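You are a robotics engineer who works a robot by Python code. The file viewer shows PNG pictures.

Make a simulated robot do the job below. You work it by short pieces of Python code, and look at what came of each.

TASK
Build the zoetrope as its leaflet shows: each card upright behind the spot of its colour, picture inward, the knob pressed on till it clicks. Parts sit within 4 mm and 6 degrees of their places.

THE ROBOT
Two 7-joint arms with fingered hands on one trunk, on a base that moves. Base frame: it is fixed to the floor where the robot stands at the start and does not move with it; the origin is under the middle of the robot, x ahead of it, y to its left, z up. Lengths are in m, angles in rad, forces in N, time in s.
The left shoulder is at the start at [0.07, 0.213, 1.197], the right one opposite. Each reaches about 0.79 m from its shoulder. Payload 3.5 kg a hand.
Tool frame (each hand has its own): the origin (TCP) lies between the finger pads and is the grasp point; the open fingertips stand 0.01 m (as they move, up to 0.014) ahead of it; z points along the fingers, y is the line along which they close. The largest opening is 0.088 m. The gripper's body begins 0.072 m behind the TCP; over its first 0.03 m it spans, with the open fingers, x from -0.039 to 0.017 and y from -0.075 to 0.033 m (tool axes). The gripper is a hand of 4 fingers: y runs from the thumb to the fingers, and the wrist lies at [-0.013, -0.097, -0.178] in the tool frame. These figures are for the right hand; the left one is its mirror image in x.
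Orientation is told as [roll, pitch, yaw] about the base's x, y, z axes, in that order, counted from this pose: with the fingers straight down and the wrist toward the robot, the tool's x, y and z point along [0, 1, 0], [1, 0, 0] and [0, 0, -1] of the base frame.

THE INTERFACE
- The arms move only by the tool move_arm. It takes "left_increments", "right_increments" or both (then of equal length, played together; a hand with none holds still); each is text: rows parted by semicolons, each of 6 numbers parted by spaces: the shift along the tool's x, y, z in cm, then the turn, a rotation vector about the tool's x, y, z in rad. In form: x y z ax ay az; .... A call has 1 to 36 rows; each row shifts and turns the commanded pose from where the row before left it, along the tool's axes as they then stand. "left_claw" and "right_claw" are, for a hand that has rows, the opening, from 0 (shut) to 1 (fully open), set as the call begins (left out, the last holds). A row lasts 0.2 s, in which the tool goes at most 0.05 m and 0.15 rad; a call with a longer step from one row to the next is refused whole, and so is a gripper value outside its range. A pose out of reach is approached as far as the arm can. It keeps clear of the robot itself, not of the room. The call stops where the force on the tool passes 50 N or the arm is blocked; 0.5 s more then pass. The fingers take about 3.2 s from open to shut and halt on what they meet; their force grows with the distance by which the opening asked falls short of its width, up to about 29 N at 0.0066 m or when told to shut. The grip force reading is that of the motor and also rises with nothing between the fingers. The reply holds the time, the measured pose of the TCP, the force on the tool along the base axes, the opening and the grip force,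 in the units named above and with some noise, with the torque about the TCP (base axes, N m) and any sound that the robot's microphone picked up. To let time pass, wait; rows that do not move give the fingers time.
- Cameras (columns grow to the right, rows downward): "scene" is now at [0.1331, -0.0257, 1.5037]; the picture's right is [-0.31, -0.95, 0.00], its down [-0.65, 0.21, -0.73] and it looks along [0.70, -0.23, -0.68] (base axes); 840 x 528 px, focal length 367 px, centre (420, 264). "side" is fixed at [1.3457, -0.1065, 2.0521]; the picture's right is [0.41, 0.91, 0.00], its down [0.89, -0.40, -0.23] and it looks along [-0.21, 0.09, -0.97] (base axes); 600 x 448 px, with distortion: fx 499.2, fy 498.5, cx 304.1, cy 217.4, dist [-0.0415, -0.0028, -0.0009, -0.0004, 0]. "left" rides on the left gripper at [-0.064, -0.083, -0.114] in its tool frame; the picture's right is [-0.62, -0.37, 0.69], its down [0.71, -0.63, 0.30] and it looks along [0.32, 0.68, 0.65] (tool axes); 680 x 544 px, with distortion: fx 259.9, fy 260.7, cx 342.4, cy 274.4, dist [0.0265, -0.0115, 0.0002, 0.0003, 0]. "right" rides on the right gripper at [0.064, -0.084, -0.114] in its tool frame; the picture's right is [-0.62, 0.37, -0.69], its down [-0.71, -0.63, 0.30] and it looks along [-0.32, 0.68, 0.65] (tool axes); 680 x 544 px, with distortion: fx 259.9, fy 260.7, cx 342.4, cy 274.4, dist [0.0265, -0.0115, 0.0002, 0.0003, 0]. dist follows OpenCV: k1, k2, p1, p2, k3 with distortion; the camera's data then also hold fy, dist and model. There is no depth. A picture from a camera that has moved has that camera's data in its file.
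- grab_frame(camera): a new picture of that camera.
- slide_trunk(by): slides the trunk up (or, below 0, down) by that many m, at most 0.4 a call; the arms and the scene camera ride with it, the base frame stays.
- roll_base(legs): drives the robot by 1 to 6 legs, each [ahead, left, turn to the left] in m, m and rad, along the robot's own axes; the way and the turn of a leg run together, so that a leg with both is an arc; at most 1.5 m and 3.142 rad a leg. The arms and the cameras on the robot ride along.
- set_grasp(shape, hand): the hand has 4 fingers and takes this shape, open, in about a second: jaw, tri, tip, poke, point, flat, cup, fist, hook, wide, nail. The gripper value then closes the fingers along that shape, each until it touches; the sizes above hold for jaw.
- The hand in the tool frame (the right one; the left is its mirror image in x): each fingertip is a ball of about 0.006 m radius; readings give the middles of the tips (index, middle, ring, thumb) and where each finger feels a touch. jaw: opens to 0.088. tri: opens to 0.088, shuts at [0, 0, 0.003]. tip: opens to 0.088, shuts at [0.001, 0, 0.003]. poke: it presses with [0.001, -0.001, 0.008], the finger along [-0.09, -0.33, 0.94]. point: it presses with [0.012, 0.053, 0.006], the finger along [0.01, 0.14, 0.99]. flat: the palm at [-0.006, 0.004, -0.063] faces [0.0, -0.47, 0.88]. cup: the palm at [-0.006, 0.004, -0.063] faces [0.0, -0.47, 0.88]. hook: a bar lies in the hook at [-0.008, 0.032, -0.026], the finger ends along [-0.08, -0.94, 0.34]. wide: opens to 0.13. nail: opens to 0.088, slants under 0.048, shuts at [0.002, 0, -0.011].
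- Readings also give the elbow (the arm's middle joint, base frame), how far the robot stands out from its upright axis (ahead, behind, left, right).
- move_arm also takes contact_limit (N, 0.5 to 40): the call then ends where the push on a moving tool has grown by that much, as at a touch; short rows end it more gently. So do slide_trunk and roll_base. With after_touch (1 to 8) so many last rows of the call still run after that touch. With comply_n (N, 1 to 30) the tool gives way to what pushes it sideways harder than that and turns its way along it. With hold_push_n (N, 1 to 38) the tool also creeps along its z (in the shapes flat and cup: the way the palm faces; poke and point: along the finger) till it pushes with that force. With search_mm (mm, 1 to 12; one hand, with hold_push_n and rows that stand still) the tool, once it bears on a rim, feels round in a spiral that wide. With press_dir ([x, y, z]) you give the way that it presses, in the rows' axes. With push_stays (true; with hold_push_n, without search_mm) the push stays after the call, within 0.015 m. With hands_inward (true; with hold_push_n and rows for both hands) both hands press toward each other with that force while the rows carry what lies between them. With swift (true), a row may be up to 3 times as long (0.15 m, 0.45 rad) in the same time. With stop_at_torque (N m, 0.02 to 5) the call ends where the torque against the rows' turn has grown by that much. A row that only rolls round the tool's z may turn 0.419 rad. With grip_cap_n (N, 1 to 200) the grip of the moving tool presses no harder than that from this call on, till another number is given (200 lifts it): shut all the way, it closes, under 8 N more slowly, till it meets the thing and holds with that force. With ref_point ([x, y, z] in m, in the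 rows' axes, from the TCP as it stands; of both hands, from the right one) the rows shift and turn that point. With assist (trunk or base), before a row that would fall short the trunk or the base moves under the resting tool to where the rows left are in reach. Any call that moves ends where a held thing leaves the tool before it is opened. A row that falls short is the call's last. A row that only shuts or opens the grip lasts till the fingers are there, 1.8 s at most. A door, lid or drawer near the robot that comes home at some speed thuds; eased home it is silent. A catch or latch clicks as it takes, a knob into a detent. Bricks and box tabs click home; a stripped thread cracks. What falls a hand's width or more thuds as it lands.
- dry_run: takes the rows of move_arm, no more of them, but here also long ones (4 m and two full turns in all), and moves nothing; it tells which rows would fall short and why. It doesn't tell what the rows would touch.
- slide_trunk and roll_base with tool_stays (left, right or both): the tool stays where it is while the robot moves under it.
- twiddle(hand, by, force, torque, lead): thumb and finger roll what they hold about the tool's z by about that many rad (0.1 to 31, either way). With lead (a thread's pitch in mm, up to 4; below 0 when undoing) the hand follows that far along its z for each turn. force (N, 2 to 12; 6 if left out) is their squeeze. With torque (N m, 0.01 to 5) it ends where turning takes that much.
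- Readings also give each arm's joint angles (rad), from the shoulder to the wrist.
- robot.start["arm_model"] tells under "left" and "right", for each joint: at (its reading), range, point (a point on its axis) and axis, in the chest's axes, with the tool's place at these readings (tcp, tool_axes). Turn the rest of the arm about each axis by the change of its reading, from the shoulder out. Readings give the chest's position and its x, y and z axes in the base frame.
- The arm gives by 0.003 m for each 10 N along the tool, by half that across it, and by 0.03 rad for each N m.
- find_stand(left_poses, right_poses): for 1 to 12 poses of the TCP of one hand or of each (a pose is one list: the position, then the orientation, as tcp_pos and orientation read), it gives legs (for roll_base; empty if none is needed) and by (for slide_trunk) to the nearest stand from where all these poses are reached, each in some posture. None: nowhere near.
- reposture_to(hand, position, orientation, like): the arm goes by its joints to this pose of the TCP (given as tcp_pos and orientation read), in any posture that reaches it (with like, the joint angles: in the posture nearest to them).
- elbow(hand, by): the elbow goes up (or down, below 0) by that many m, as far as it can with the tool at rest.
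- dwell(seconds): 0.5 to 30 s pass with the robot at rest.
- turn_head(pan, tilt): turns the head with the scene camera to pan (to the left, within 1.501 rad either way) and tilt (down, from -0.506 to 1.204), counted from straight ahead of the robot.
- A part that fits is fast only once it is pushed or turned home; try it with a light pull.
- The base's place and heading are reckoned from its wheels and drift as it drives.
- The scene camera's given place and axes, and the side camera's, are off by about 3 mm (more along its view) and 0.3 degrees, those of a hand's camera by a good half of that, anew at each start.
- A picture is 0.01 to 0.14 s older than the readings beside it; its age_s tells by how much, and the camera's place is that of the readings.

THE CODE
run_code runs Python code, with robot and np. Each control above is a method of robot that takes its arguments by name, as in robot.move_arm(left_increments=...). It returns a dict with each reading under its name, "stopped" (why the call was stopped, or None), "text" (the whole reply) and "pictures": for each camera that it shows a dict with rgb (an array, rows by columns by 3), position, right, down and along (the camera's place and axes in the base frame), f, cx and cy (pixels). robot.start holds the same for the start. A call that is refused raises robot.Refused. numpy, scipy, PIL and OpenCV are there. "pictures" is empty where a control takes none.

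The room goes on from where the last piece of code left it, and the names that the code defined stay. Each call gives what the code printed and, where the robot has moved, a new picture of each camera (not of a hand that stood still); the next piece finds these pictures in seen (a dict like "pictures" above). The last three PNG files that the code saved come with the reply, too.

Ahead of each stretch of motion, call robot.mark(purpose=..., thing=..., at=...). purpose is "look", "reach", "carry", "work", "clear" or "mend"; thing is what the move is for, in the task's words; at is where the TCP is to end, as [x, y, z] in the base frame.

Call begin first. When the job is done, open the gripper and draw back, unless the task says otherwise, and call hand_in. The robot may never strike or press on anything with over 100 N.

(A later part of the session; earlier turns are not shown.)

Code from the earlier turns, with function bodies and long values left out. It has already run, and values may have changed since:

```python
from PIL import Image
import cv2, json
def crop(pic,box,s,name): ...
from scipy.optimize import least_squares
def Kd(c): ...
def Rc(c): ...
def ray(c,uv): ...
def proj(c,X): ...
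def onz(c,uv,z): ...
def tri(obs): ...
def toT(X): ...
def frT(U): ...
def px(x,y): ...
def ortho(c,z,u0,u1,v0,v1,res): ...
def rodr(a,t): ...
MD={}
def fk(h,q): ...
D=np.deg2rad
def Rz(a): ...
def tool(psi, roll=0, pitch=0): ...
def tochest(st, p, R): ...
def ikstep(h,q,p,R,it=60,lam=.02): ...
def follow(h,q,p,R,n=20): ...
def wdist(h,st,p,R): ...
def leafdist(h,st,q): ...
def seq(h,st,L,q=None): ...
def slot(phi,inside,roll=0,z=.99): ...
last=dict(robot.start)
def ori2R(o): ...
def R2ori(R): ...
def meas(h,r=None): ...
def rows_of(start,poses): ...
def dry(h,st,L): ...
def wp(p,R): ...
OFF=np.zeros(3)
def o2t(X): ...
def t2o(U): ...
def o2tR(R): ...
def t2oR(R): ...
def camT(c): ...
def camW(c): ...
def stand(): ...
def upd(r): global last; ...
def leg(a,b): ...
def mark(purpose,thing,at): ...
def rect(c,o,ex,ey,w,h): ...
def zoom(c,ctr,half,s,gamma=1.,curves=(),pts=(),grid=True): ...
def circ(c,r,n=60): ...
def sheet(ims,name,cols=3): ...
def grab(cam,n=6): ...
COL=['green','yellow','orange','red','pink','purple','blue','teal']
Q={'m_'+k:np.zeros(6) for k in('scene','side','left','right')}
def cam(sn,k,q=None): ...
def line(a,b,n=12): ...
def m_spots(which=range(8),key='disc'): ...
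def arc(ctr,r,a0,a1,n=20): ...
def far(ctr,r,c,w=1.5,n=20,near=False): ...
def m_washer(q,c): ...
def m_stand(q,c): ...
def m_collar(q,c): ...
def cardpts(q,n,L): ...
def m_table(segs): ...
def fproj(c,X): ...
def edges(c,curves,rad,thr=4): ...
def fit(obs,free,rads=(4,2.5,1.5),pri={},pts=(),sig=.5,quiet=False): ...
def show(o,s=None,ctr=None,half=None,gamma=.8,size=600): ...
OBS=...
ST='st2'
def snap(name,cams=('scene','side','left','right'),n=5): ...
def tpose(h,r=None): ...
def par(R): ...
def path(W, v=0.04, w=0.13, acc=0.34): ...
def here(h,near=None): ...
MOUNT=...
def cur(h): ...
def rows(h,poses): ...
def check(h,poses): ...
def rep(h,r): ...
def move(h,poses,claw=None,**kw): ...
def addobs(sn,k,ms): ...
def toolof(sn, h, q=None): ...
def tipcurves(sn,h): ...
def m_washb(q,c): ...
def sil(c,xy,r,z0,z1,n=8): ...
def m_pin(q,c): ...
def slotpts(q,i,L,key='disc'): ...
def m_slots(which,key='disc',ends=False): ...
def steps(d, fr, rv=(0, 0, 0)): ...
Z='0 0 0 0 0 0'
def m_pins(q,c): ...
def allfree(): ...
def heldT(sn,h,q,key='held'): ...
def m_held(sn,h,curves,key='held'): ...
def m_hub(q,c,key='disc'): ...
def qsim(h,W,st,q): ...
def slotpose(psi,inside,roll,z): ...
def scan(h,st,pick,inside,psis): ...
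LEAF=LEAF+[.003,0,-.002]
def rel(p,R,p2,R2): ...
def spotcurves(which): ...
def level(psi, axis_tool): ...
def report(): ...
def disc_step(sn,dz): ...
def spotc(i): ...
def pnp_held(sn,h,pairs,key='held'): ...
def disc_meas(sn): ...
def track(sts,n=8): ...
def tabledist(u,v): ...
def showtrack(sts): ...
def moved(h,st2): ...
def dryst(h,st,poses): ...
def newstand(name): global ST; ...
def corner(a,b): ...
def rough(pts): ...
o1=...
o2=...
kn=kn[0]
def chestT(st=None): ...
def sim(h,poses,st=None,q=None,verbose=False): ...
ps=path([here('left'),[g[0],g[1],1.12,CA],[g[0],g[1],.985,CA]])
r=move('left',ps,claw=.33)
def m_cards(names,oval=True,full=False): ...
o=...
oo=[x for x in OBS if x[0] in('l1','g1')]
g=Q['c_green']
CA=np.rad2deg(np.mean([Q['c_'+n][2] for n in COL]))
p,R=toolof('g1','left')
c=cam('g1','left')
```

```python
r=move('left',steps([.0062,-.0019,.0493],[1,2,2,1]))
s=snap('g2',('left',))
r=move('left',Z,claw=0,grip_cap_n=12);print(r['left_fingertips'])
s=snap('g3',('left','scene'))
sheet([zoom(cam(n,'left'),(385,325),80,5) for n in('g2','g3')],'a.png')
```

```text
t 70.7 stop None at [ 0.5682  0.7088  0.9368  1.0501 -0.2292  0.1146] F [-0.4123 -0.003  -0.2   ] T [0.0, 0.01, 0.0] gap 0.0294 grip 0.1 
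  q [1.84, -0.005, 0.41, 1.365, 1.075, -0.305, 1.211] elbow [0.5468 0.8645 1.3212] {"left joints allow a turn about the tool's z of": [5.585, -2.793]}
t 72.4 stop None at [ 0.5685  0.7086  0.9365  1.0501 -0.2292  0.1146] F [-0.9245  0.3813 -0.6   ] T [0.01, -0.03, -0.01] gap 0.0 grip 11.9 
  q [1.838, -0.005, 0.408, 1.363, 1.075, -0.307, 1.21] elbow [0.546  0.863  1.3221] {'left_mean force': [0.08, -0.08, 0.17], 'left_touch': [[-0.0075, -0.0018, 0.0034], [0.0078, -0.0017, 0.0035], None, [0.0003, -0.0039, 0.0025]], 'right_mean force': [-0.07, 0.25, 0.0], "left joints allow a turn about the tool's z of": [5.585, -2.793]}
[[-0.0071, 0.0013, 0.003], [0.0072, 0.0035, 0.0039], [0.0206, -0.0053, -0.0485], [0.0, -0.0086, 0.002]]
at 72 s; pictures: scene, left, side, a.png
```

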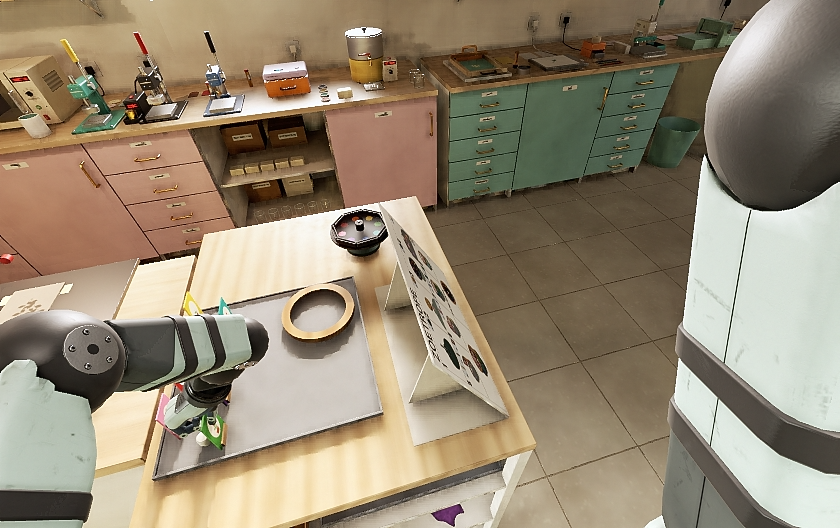

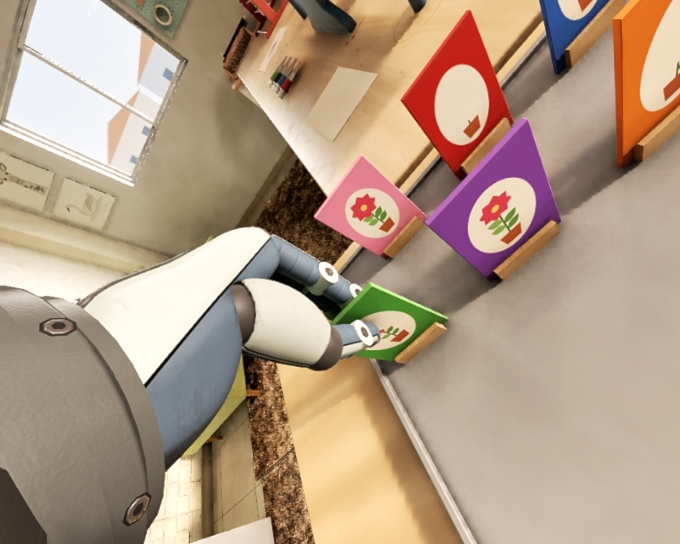

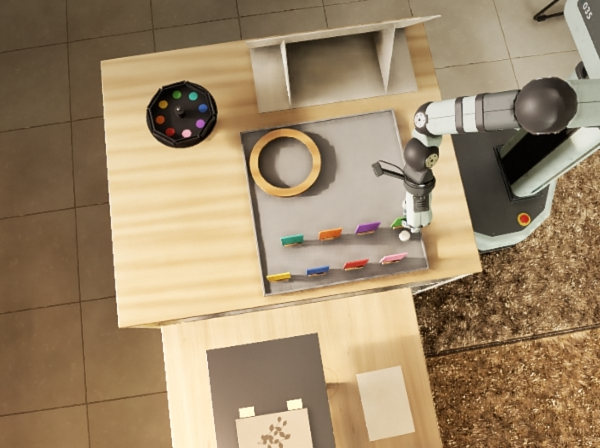

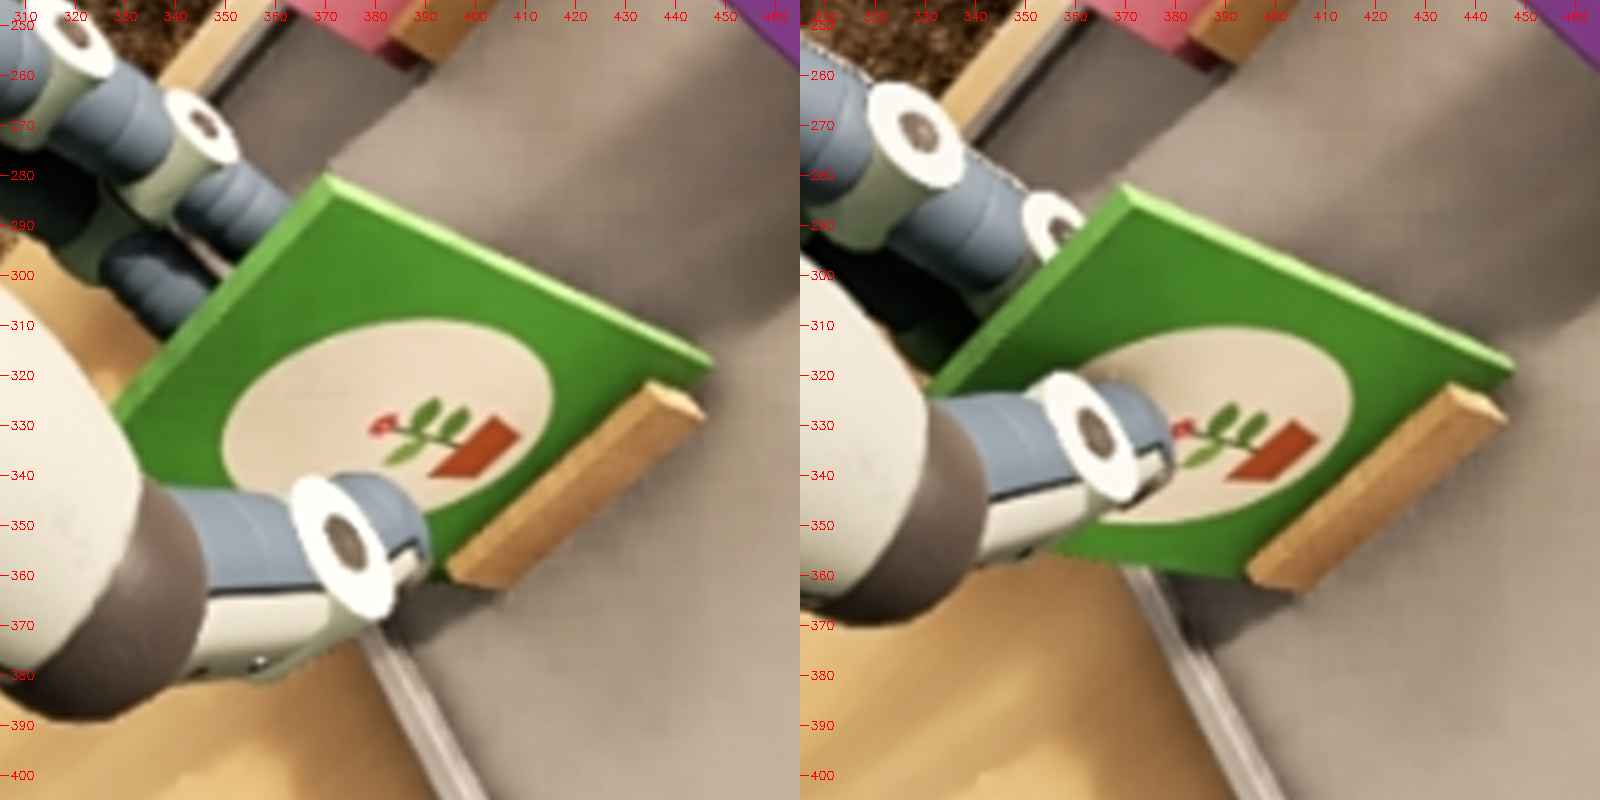

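```python
st=stand();tp=Rz(D(st[2]))@[.5,.3,0]+[st[0],st[1],1.28];h0=here('left')
mark('carry','green card',tp)
ps=path([h0,h0+[0,0,.04,0,0,0],h0+[0,0,.15,0,0,0],[*tp,st[2]+20]],acc=.2);q=check('left',ps)
r=move('left',ps);print(r['left_fingertips'])
s=snap('g4',('left','scene','side'))
CW,CT,CH=.0258,.0016,.088;OV=(.0183,.0285,.0401)
def cardcurves(side,oval=True):
    # card frame like the tool's: origin at the top edge's middle, z down, camera at -y and at x of sign `side`
    o=[line([side*CW,CT,.006],[side*CW,CT,CH-.006],14),line([side*CW,-CT,.006],[side*CW,-CT,CH-.006],14),line([side*CW*.9,CT,0],[-side*.004,CT,0],10),line([side*CW*.9,-CT,0],[-side*.002,-CT,0],10),
       line([-CW*.9,-CT,CH],[CW*.9,-CT,CH],16),line([-side*CW,-CT,.042],[-side*CW,-CT,CH-.005],12)]
    if oval:
        a=np.linspace(-2.3,1.2,24);o.append(np.c_[-side*OV[0]*np.sin(a),0*a-CT,OV[2]+OV[1]*np.cos(a)])
    return o
Q['x_g']=np.array([-.001,-.002,-.016,0,0,0]);ims=[]
for sn in('g3','g4'):
    oh=(sn,'left',[m_held(sn,'left',cardcurves(-1),'x_g')]);fit([oh],['x_g'],rads=(5,3,1.5,1.2));ims.append(show(oh))
ims+=[zoom(cam('g4',k),fproj(cam('g4',k),kn[None])[0],20,15,pts=[kn]) for k in('scene','left','side')]
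sheet(ims,'a.png')
```

```text
rows 16 err 0.0001 margin 0.04 wd 0.401 leaflet [0.387 0.249 0.249 0.293 0.308] q [ 2.93  0.61  0.32  1.79  0.88 -0.33 -0.34] elbow [0.651 1.09  1.523]
every row is in reach
t 76.8 stop None at [  0.6501   0.7291   1.279  -66.7896   0.5157   0.1146] F [0.0688 0.5341 0.6   ] T [0.01, 0.0, 0.05] gap 0.0 grip 12.0 
  q [2.957, 0.52, 0.216, 1.815, 0.759, -0.363, -0.276] elbow [0.6888 1.0882 1.5153] {'left_touch': [[-0.0086, -0.0013, 0.003], [0.0071, -0.0013, 0.0033], None, [0.0, -0.0048, 0.0017]], "left joints allow a turn about the tool's z of": [2.618, -1.396]}
[[-0.0073, 0.002, 0.0023], [0.0072, 0.0035, 0.0039], [0.0207, -0.0044, -0.0551], [0.0001, -0.0084, 0.0022]]
g3/left:99,0.15
x_g [-0.003  -0.0034 -0.0193 -0.0193  0.006   0.0389] +- [0.0003 0.0006 0.0008 0.004  0.003  0.0053]
g4/left:93,0.22
x_g [-0.0028 -0.0008 -0.0184  0.0523  0.0084  0.0455] +- [0.0005 0.0007 0.0009 0.0047 0.005  0.0053]
at 77 s; pictures: scene, left, side, a.png
```

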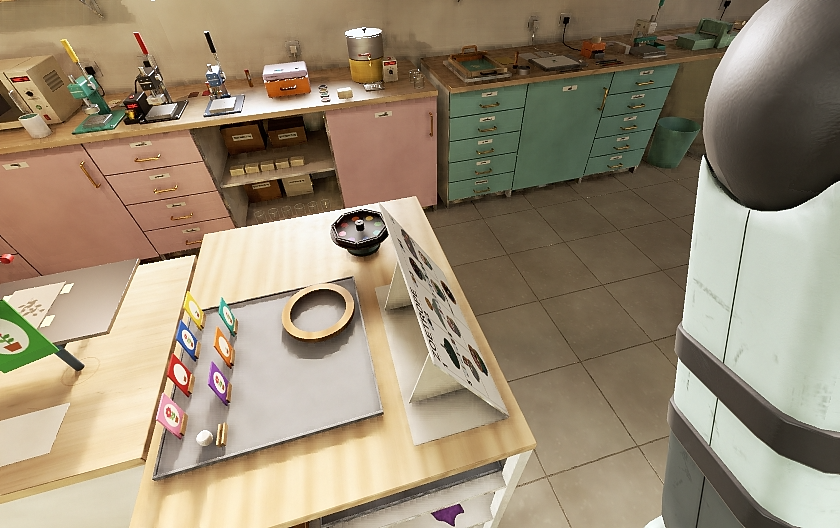

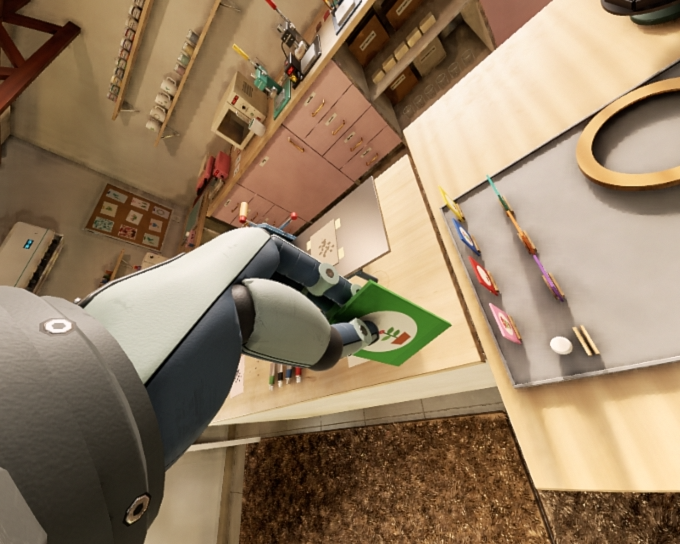

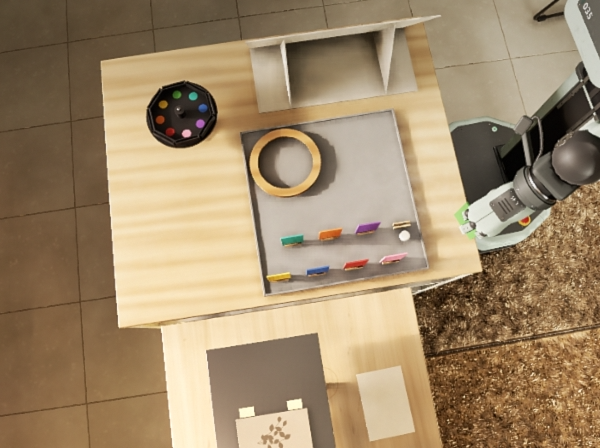

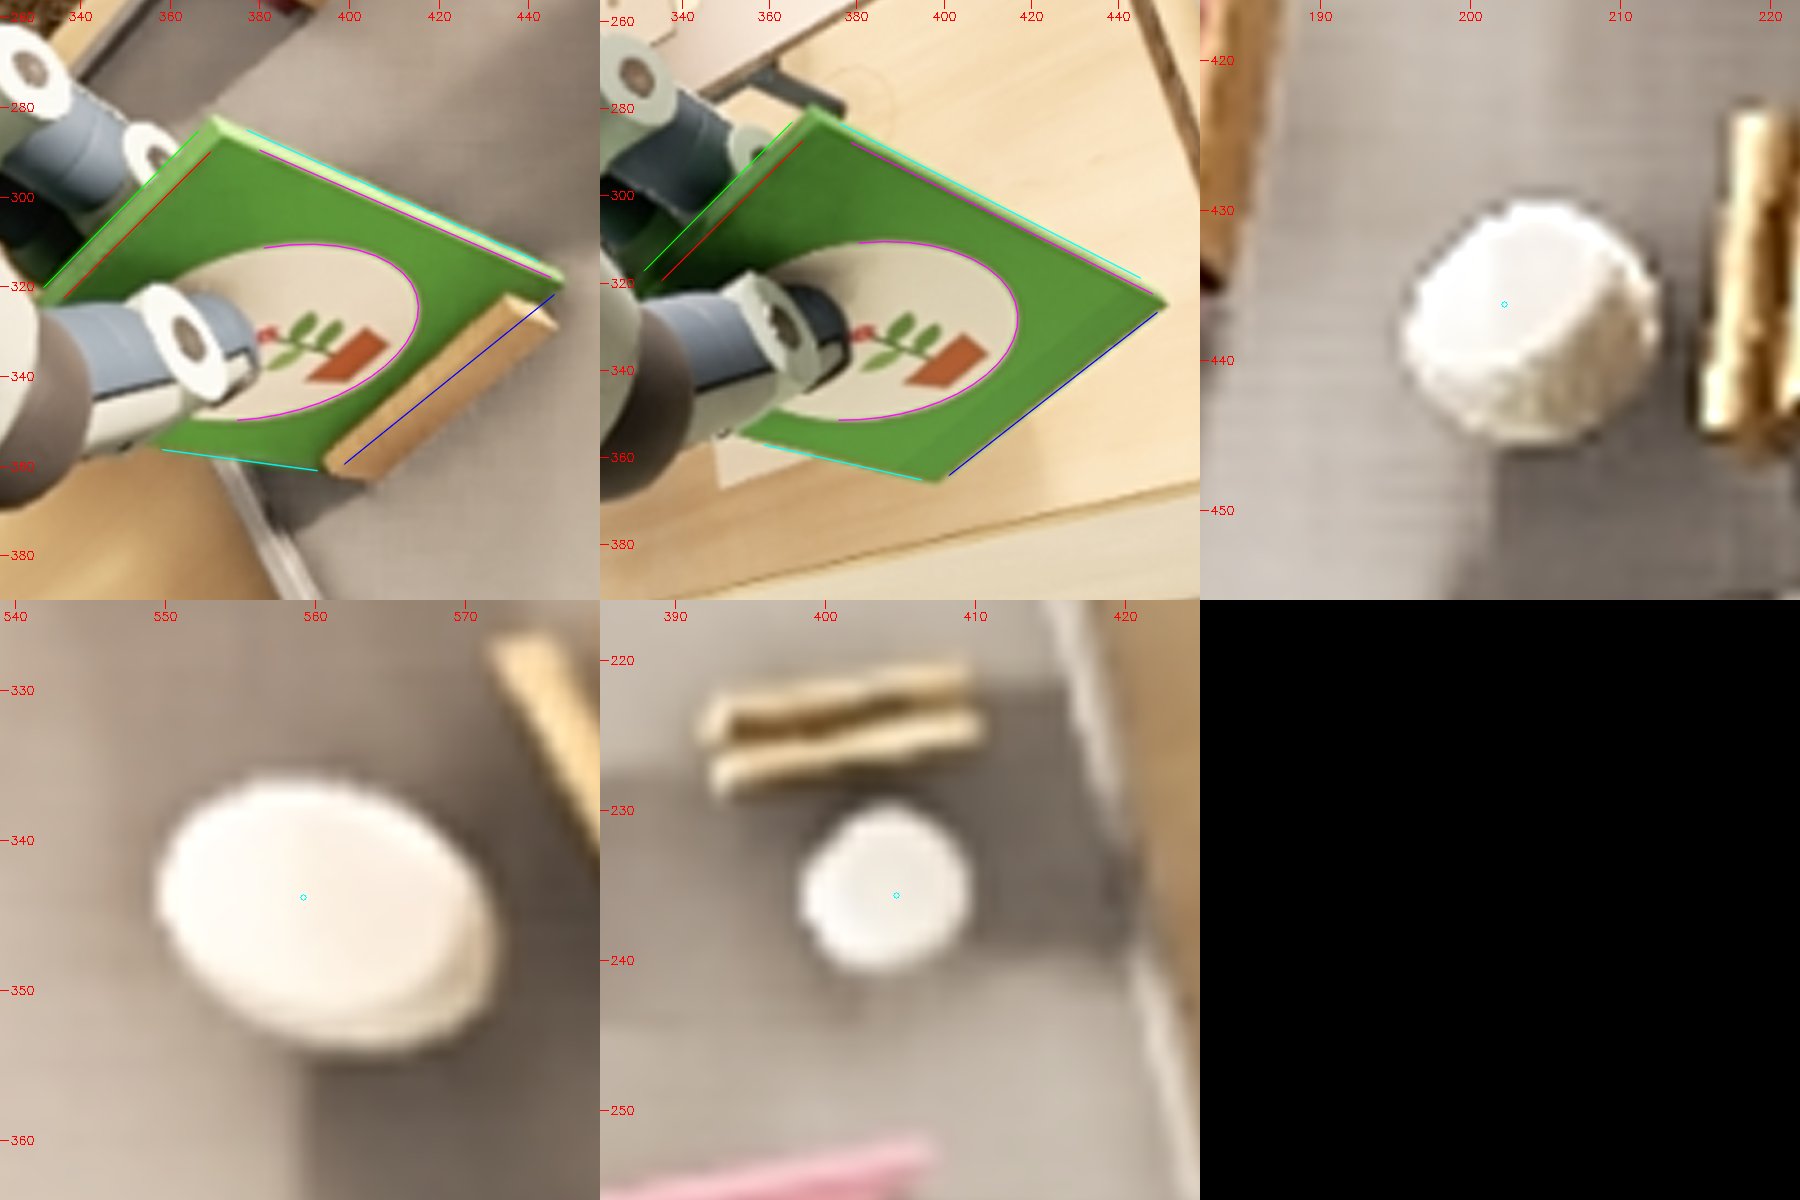

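```python
print(here('right'))
Q['knob']=np.array([.596,.705,.8845]);Q['knob_r']=np.array([.013])
def m_knob(q,c): return [far(q['knob'],q['knob_r'][0],c,1.6)]
fit([('g4',k,[m_knob]) for k in('scene','left','side')],['knob','knob_r'],rads=(2,1.5))
kn=Q['knob'].copy()
LB=(.45,1.21,-54,1.275)
mark('reach','knob',[kn[0],kn[1],.88])
r=upd(robot.roll_base(legs=[leg(stand(),LB)]));print(r['stopped'],r['time_s'],stand(),r['chest axes'],here('right'))
newstand('st4');s=snap('k0')
```

```text
[  -0.1963    0.9903    1.229  -131.5904    0.2865    0.0573]
g4/scene:20,0.12 g4/left:20,0.32 g4/side:20,0.25
knob [0.5957 0.7058 0.8863] +- [0.0002 0.0002 0.0007]
knob_r [0.0115] +- [0.0002]
stopped in leg 1: the robot was blocked (no touch is felt but through what it carries); the commanded pose is now the measured one 79.5 (np.float64(0.30915737300374324), np.float64(1.1922797998998038), np.float64(-80.36769072829469), 1.273) [[-0.0853, -0.9964, 0.0029], [0.9958, -0.0851, 0.0341], [-0.0337, 0.0058, 0.9994]] [  -0.1819    0.9078    1.2342 -124.2607   -0.7448   -0.3438]
at 79 s; pictures: scene, right, left, side
```

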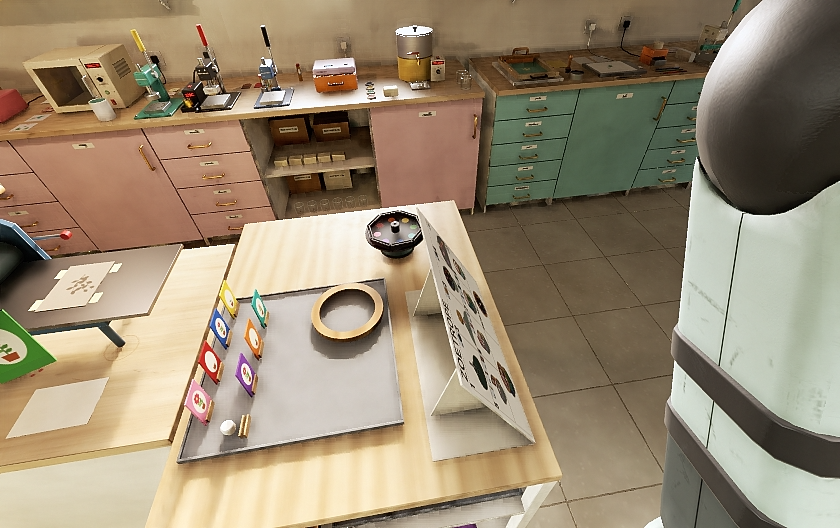

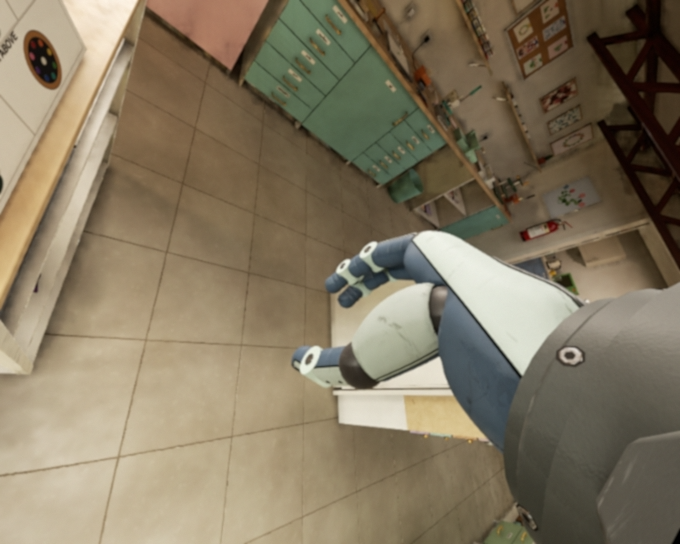

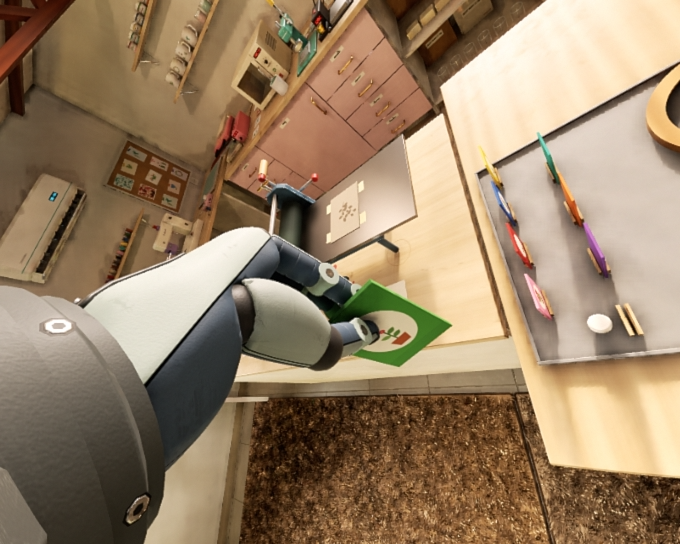

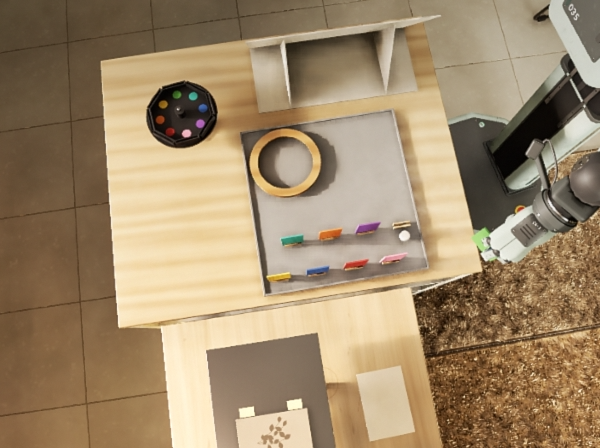

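```python
rough([('k0','scene',corner(0,1),(562,475)),('k0','scene',corner(0,0),(455,200)),('k0','scene',corner(1,0),(245,224)),('k0','left',corner(1,0),(441,86))])
o1=addobs('k0','scene',[m_cards(['pink','purple','red','teal']),m_table([('l',.02,.5),('r',.25,.95),('f',.05,.95)])])
o2=addobs('k0','left',[m_knob,m_table([('l',.8,.95),('r',.55,.95),('b',.82,.98)])])
fit([o1,o2],[ST,'e_k0scene','e_k0left'],rads=(4,2,1.5));OFF[:]=Q[ST];print(stand())
c=cam('k0','side');print('rug edge',onz(c,(465,169),.014),onz(cam('s0','side'),(598,150),.014),onz(cam('s2','left'),(655,302),0),onz(cam('s2','left'),(380,255),0))
def ground(c,z,u0,u1,v0,v1,res):
    us=np.arange(u1,u0,-res);vs=np.arange(v1,v0,-res);V,U=np.meshgrid(vs,us)
    uv=fproj(c,np.stack([U.ravel(),V.ravel(),np.full(U.size,z)],1)).astype(np.float32).reshape(U.shape+(2,));return cv2.remap(c['rgb'],uv[...,0],uv[...,1],cv2.INTER_CUBIC)
sheet([zoom(cam('g4','side'),(500,185),90,4,curves=[circ([.327,1.215,.2],.265)]),zoom(c,(500,185),90,4,curves=[circ([*stand()[:2],.2],.265)]),zoom(cam('s0','side'),(200,30),90,4,gamma=.6)],'a.png')
for ps_ in(-90,-75):
    r_=robot.find_stand(right_poses=[[float(x) for x in np.r_[t2o([kn[0],kn[1],.88]),R2ori(t2oR(tool(ps_)))]]]);print(r_['text'])
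```

```text
rough [-0.0147  0.017  -0.0246] [ 0.596   0.4704 -1.0271 -0.1901  0.2991 -0.4286 -1.0274 -0.8734]
k0/scene:186,0.13 k0/left:45,0.24
st4 [-0.0167  0.0184 -0.0235] +- [0.0012 0.001  0.0013]
e_k0scene [-0.0003  0.0001 -0.0007 -0.0001  0.0001  0.    ] +- [0.0008 0.0007 0.0007 0.0008 0.0009 0.0011]
e_k0left [ 0.0003 -0.0001  0.0004 -0.002  -0.0003 -0.0001] +- [0.0008 0.0007 0.0006 0.0008 0.0011 0.0011]
(np.float64(0.3098624953702958), np.float64(1.1932103938239016), np.float64(-80.41370961348403), 1.273)
rug edge [0.2153 1.2209 0.014 ] [0.2156 1.8276 0.014 ] [0.206  0.8804 0.    ] [0.2105 2.1636 0.    ]
legs: [[0.0, 0.15, 0.0]]
by: -0.1
legs: [[0.0, 0.075, 0.0], [0.0, 0.0, 0.262]]
by: 0.0
at 79 s; pictures: scene, side
```

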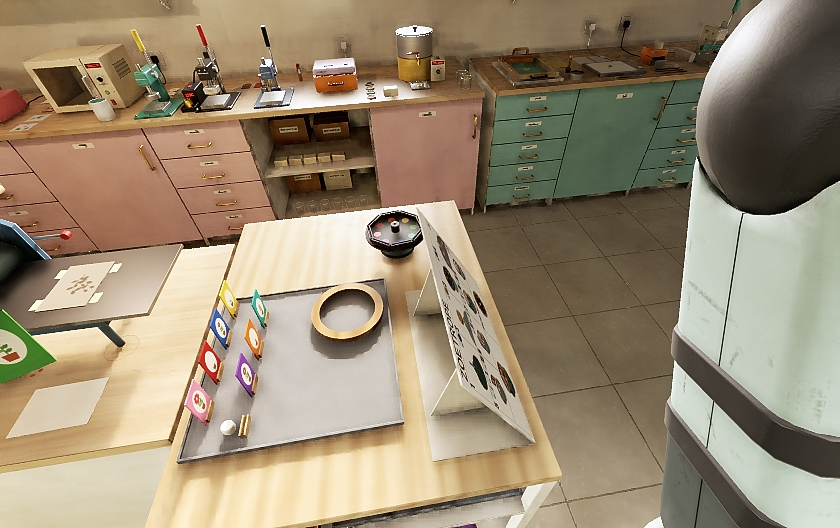

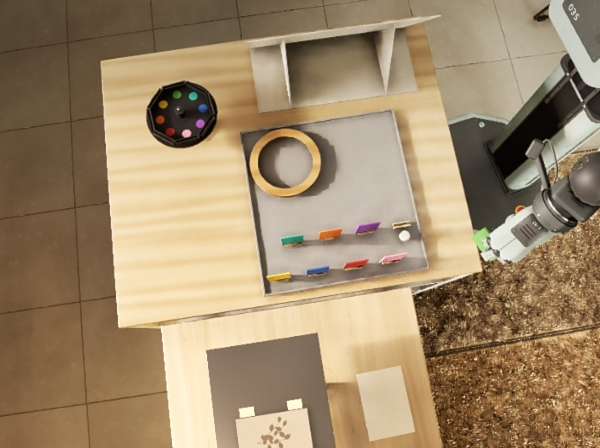

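View /workdir/runs/start0/a.png

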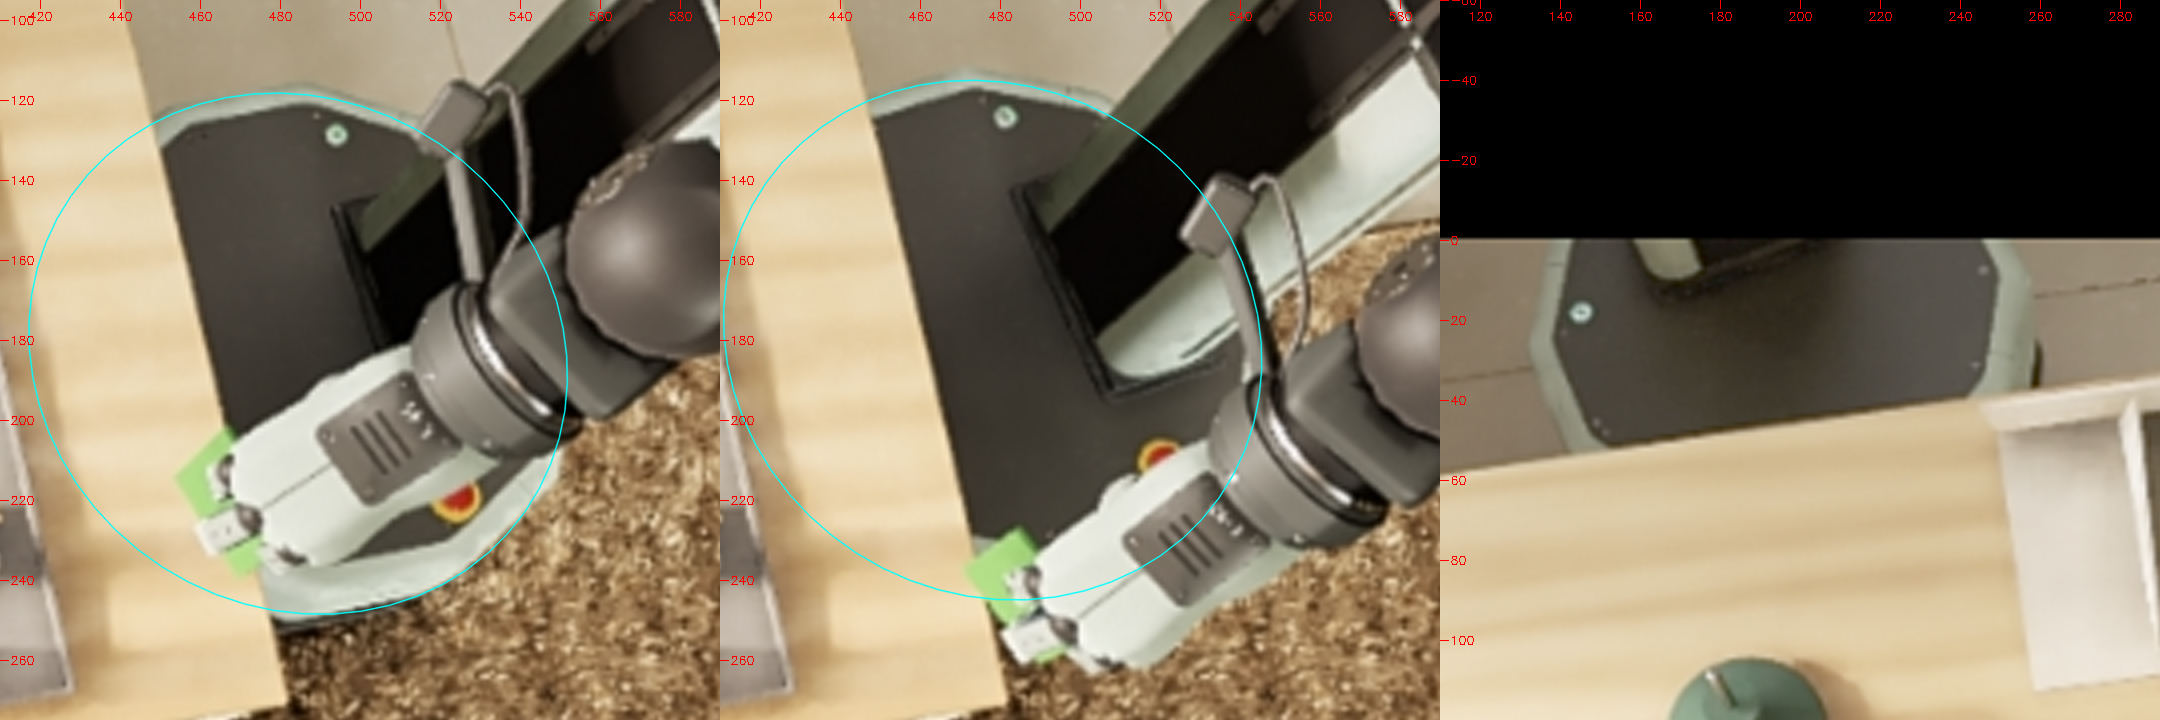

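```python
for LB in[(-.085,1.175,30,1.267),(-.085,1.175,42,1.267)]:
  cp,cR=chestT(LB);P_,R_,_,_=fk('right',np.array(last['right_joint angles']));m=np.r_[cp+cR@P_,par(cR@R_)];print(LB,m,tabledist(*LB[:2]))
  for a in(-75,-85):
    ps=path([m,[kn[0],kn[1],1.1,a],[kn[0],kn[1],.88,a]]);q=sim('right',ps,st=LB)
    c0,R0_=chestT();print('  ',robot.dry_run(right_increments=rows('right',[(c0+R0_@cR.T@(p-cp),R0_@cR.T@R) for p,R in ps]))['text'].split('\n')[0][:200])
route=[stand(),(-.11,1.28,-50),(-.085,1.18,35)];showtrack(route)
```

```text
(-0.085, 1.175, 30, 1.267) [  0.3332   0.8514   1.2445 -13.9047  -2.2341  -1.5845] 0.3078457405909655
rows 15 err 0.0002 margin 0.14 wd 0.570 leaflet [0.206 0.24  0.289 0.203 0.203] q [ 1.4   0.7  -0.76  0.71 -0.26 -0.47  1.5 ] elbow [0.361 0.95  1.211]
   right hand would fall short: row 14, 15 (row 14: the arm is stretched; short by 0.016 m and 0.0 rad; the last pose is in reach with the trunk moved by -0.05 m; with assist the robot looks for a place 
rows 15 err 0.0002 margin 0.14 wd 0.582 leaflet [0.193 0.221 0.291 0.202 0.202] q [ 1.32  0.75 -0.69  0.52 -0.25 -0.69  1.65] elbow [0.353 0.936 1.196]
   right hand would fall short: row 13, 14, 15 (row 13: the arm is stretched; short by 0.011 m and 0.017 rad; the last pose is in reach with the trunk moved by -0.1 m; with assist the robot looks for a p
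(-0.085, 1.175, 42, 1.267) [ 0.3913  0.9454  1.2445 -1.9047 -2.2341 -1.5845] 0.3078457405909655
rows 16 err 0.0002 margin 0.14 wd 0.564 leaflet [0.239 0.272 0.316 0.275 0.275] q [ 1.43  0.99 -0.61  0.81 -0.14 -0.39  1.28] elbow [0.385 0.967 1.224]
   right hand would fall short: row 15, 16 (row 15: the arm is stretched; short by 0.017 m and 0.0 rad; the last pose is in reach with the trunk moved by -0.05 m; with assist the robot looks for a place 
rows 16 err 0.0002 margin 0.13 wd 0.575 leaflet [0.232 0.262 0.319 0.275 0.275] q [ 1.33  1.   -0.57  0.67 -0.16 -0.58  1.48] elbow [0.38  0.963 1.21 ]
   right hand would fall short: row 14, 15, 16 (row 14: the arm is stretched; short by 0.011 m and 0.017 rad; the last pose is in reach with the trunk moved by -0.1 m; with assist the robot looks for a p
0.23 1.23 -74 gap 0.078 [0.66 0.83 1.27] [-0.23  0.89  1.23]
0.15 1.25 -68 gap 0.105 [0.61 0.91 1.27] [-0.27  0.87  1.23]
0.06 1.27 -62 gap 0.122 [0.56 0.98 1.27] [-0.31  0.85  1.23]
-0.02 1.28 -56 gap 0.132 [0.51 1.04 1.27] [-0.35  0.82  1.23]
-0.11 1.28 -50 gap 0.146 [0.44 1.1  1.27] [-0.39  0.79  1.23]
-0.12 1.26 -33 gap 0.128 [0.46 1.24 1.27] [-0.24  0.7   1.23]
-0.12 1.24 -16 gap 0.107 [0.44 1.39 1.27] [-0.07  0.67  1.23]
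-0.11 1.21 1 gap 0.084 [0.38 1.53 1.27] [0.09 0.69 1.23]
-0.10 1.20 18 gap 0.062 [0.28 1.64 1.27] [0.25 0.75 1.23]
-0.09 1.18 35 gap 0.043 [0.15 1.71 1.27] [0.38 0.86 1.23]
at 79 s; pictures: scene, side
```

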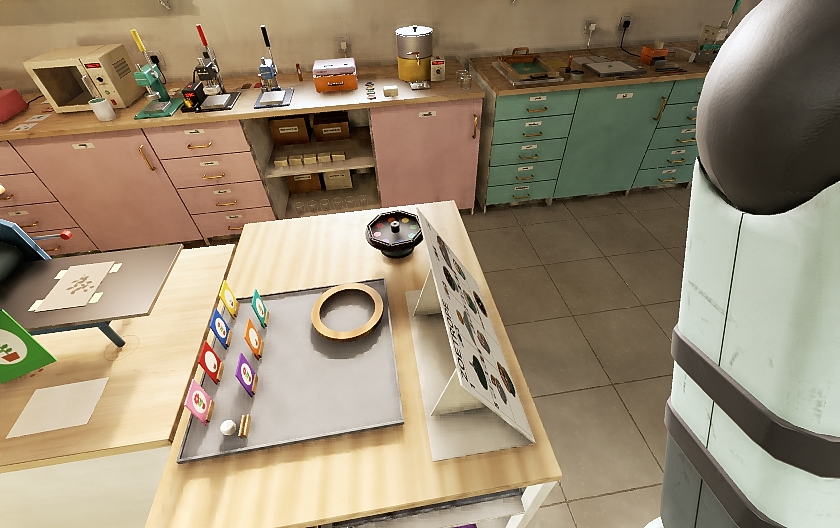

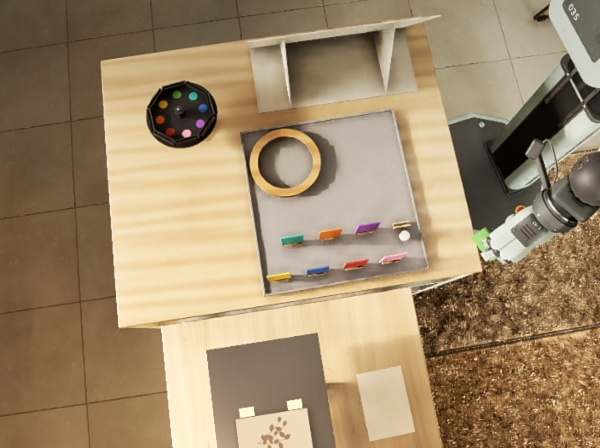

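```python
route=[stand(),(-.11,1.27,-50),(-.08,1.175,38)]
mark('mend','knob',[kn[0],kn[1],.88])
r=upd(robot.roll_base(legs=[leg(a,b) for a,b in zip(route[:-1],route[1:])]));print(r['stopped'],r['time_s'],stand(),r['chest axes'],here('right'),here('left'),r['left_grasp_force'])
newstand('st5');s=snap('k1')
```

```text
None 85.9 (np.float64(-0.07614736028648166), np.float64(1.1830225905359535), np.float64(38.53232865567486), 1.268) [[0.9141, 0.4054, -0.0021], [-0.4054, 0.9141, 0.0], [0.002, 0.0008, 1.0]] [ 0.4145  0.8919  1.2321 -5.3084 -0.8594 -0.6303] [ 0.1306  1.7347  1.2699 58.7564  1.3178  0.0573] 12.4
at 86 s; pictures: scene, right, left, side
```

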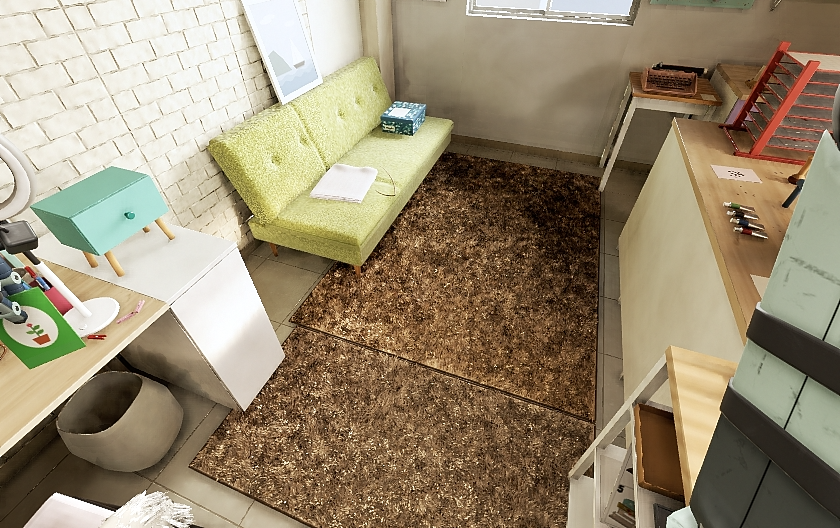

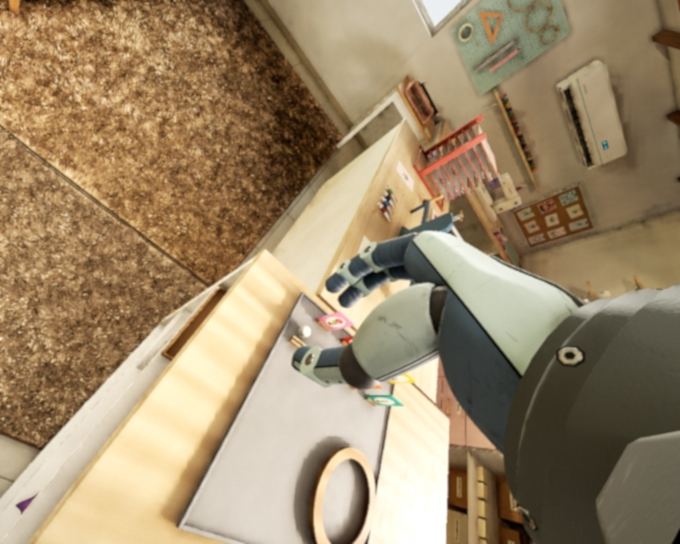

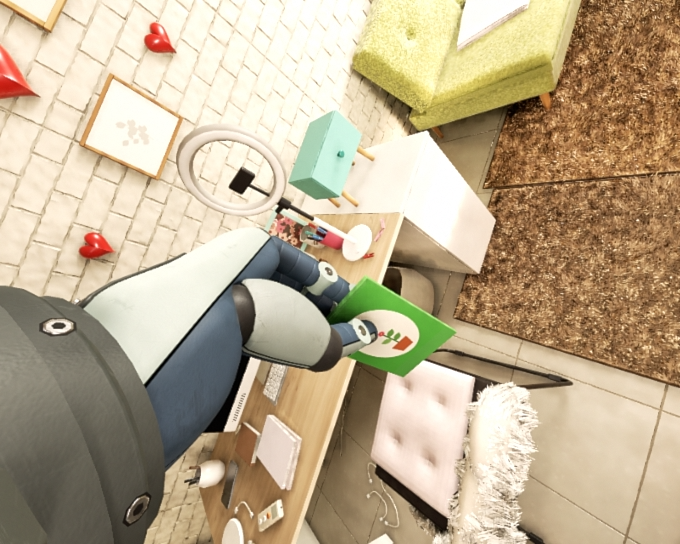

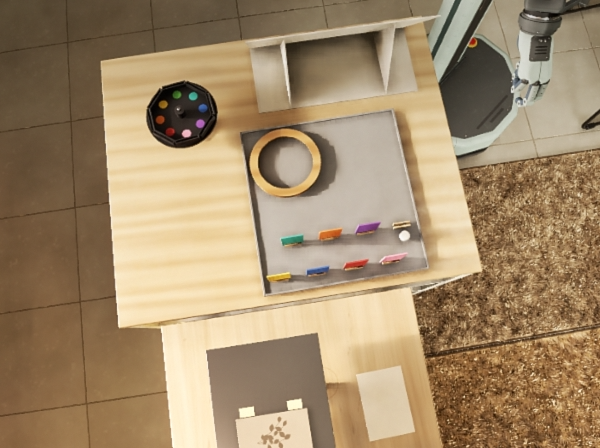

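```python
oh=('k1','left',[m_held('k1','left',cardcurves(-1),'x_g')]);fit([oh],['x_g'],rads=(12,8,5,3,1.5,1.2));print(last['left_fingertips'],last['left_touch'])
rough([('k1','scene',corner(1,1),(671,346)),('k1','right',corner(1,1),(264,250)),('k1','right',corner(1,0),(449,420)),('k1','right',lambda q:q['knob'],(306,332))])
o1=addobs('k1','right',[m_knob,m_table([('l',.3,.95),('r',.6,.95),('b',.82,.98),('b',.01,.1)])]);o2=addobs('k1','scene',[m_table([('b',.85,.98)])])
fit([o1,o2],[ST,'e_k1scene','e_k1right'],rads=(3,2,1.5));OFF[:]=Q[ST];print(stand())
sheet([show(oh),show(o1)],'a.png')
st=stand()
for dz in(0,-.06):
  for a in(-70,-80):
    h0=here('right');h0[2]+=dz;s2=(*st[:3],st[3]+dz)
    ps=path([h0,[kn[0],kn[1],1.08,a],[kn[0],kn[1],.88,a]]);q=sim('right',ps,st=s2);dryst('right',s2,ps)
```

```text
k1/left:74,0.18
x_g [ 0.005   0.0219  0.0008  0.3373 -0.0452  0.0355] +- [0.0005 0.0012 0.0014 0.0105 0.0052 0.008 ]
[[-0.0073, 0.0036, 0.0032], [0.0073, 0.0029, 0.0027], [0.0207, -0.0044, -0.0551], [-0.0002, -0.0063, 0.0012]] [[-0.007, -0.0003, 0.0033], [0.0073, 0.0008, 0.003], None, [0.0003, -0.0025, 0.0021]]
rough [-0.0126  0.0173 -0.0224] [-0.8227  0.1207  0.5669 -0.4429  0.7921 -0.0653  0.1023  0.7612]
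k1/right:59,0.15 k1/scene:10,0.08
st5 [-0.0165  0.0167 -0.0212] +- [0.0016 0.0012 0.0016]
e_k1scene [ 0.0001  0.      0.0001 -0.0001 -0.0003  0.0002] +- [0.0008 0.0009 0.0009 0.0012 0.0009 0.0012]
e_k1right [-0.0001 -0.      0.0009 -0.001  -0.0008 -0.0001] +- [0.0008 0.0009 0.0007 0.0008 0.0011 0.0012]
(np.float64(-0.07848966444446749), np.float64(1.1812675682683103), np.float64(38.66114369169242), 1.268)
rows 14 err 0.0002 margin 0.28 wd 0.558 leaflet [0.238 0.273 0.308 0.268 0.27 ] q [ 1.49  0.93 -0.62  0.87 -0.11 -0.3   1.17] elbow [0.386 0.964 1.233]
   dry: every row is in reach
rows 15 err 0.0002 margin 0.28 wd 0.568 leaflet [0.235 0.269 0.311 0.268 0.269] q [ 1.42  0.92 -0.6   0.77 -0.11 -0.47  1.36] elbow [0.384 0.965 1.22 ]
   dry: every row is in reach
rows 14 err 0.0002 margin 0.29 wd 0.538 leaflet [0.228 0.281 0.272 0.241 0.248] q [ 1.76  0.87 -0.87  1.05 -0.17 -0.3   1.13] elbow [0.392 0.978 1.223]
   dry: every row is in reach
rows 15 err 0.0002 margin 0.28 wd 0.548 leaflet [0.227 0.282 0.272 0.241 0.248] q [ 1.7   0.87 -0.85  0.96 -0.16 -0.45  1.32] elbow [0.393 0.98  1.212]
   dry: every row is in reach
at 86 s; pictures: scene, side, a.png
```

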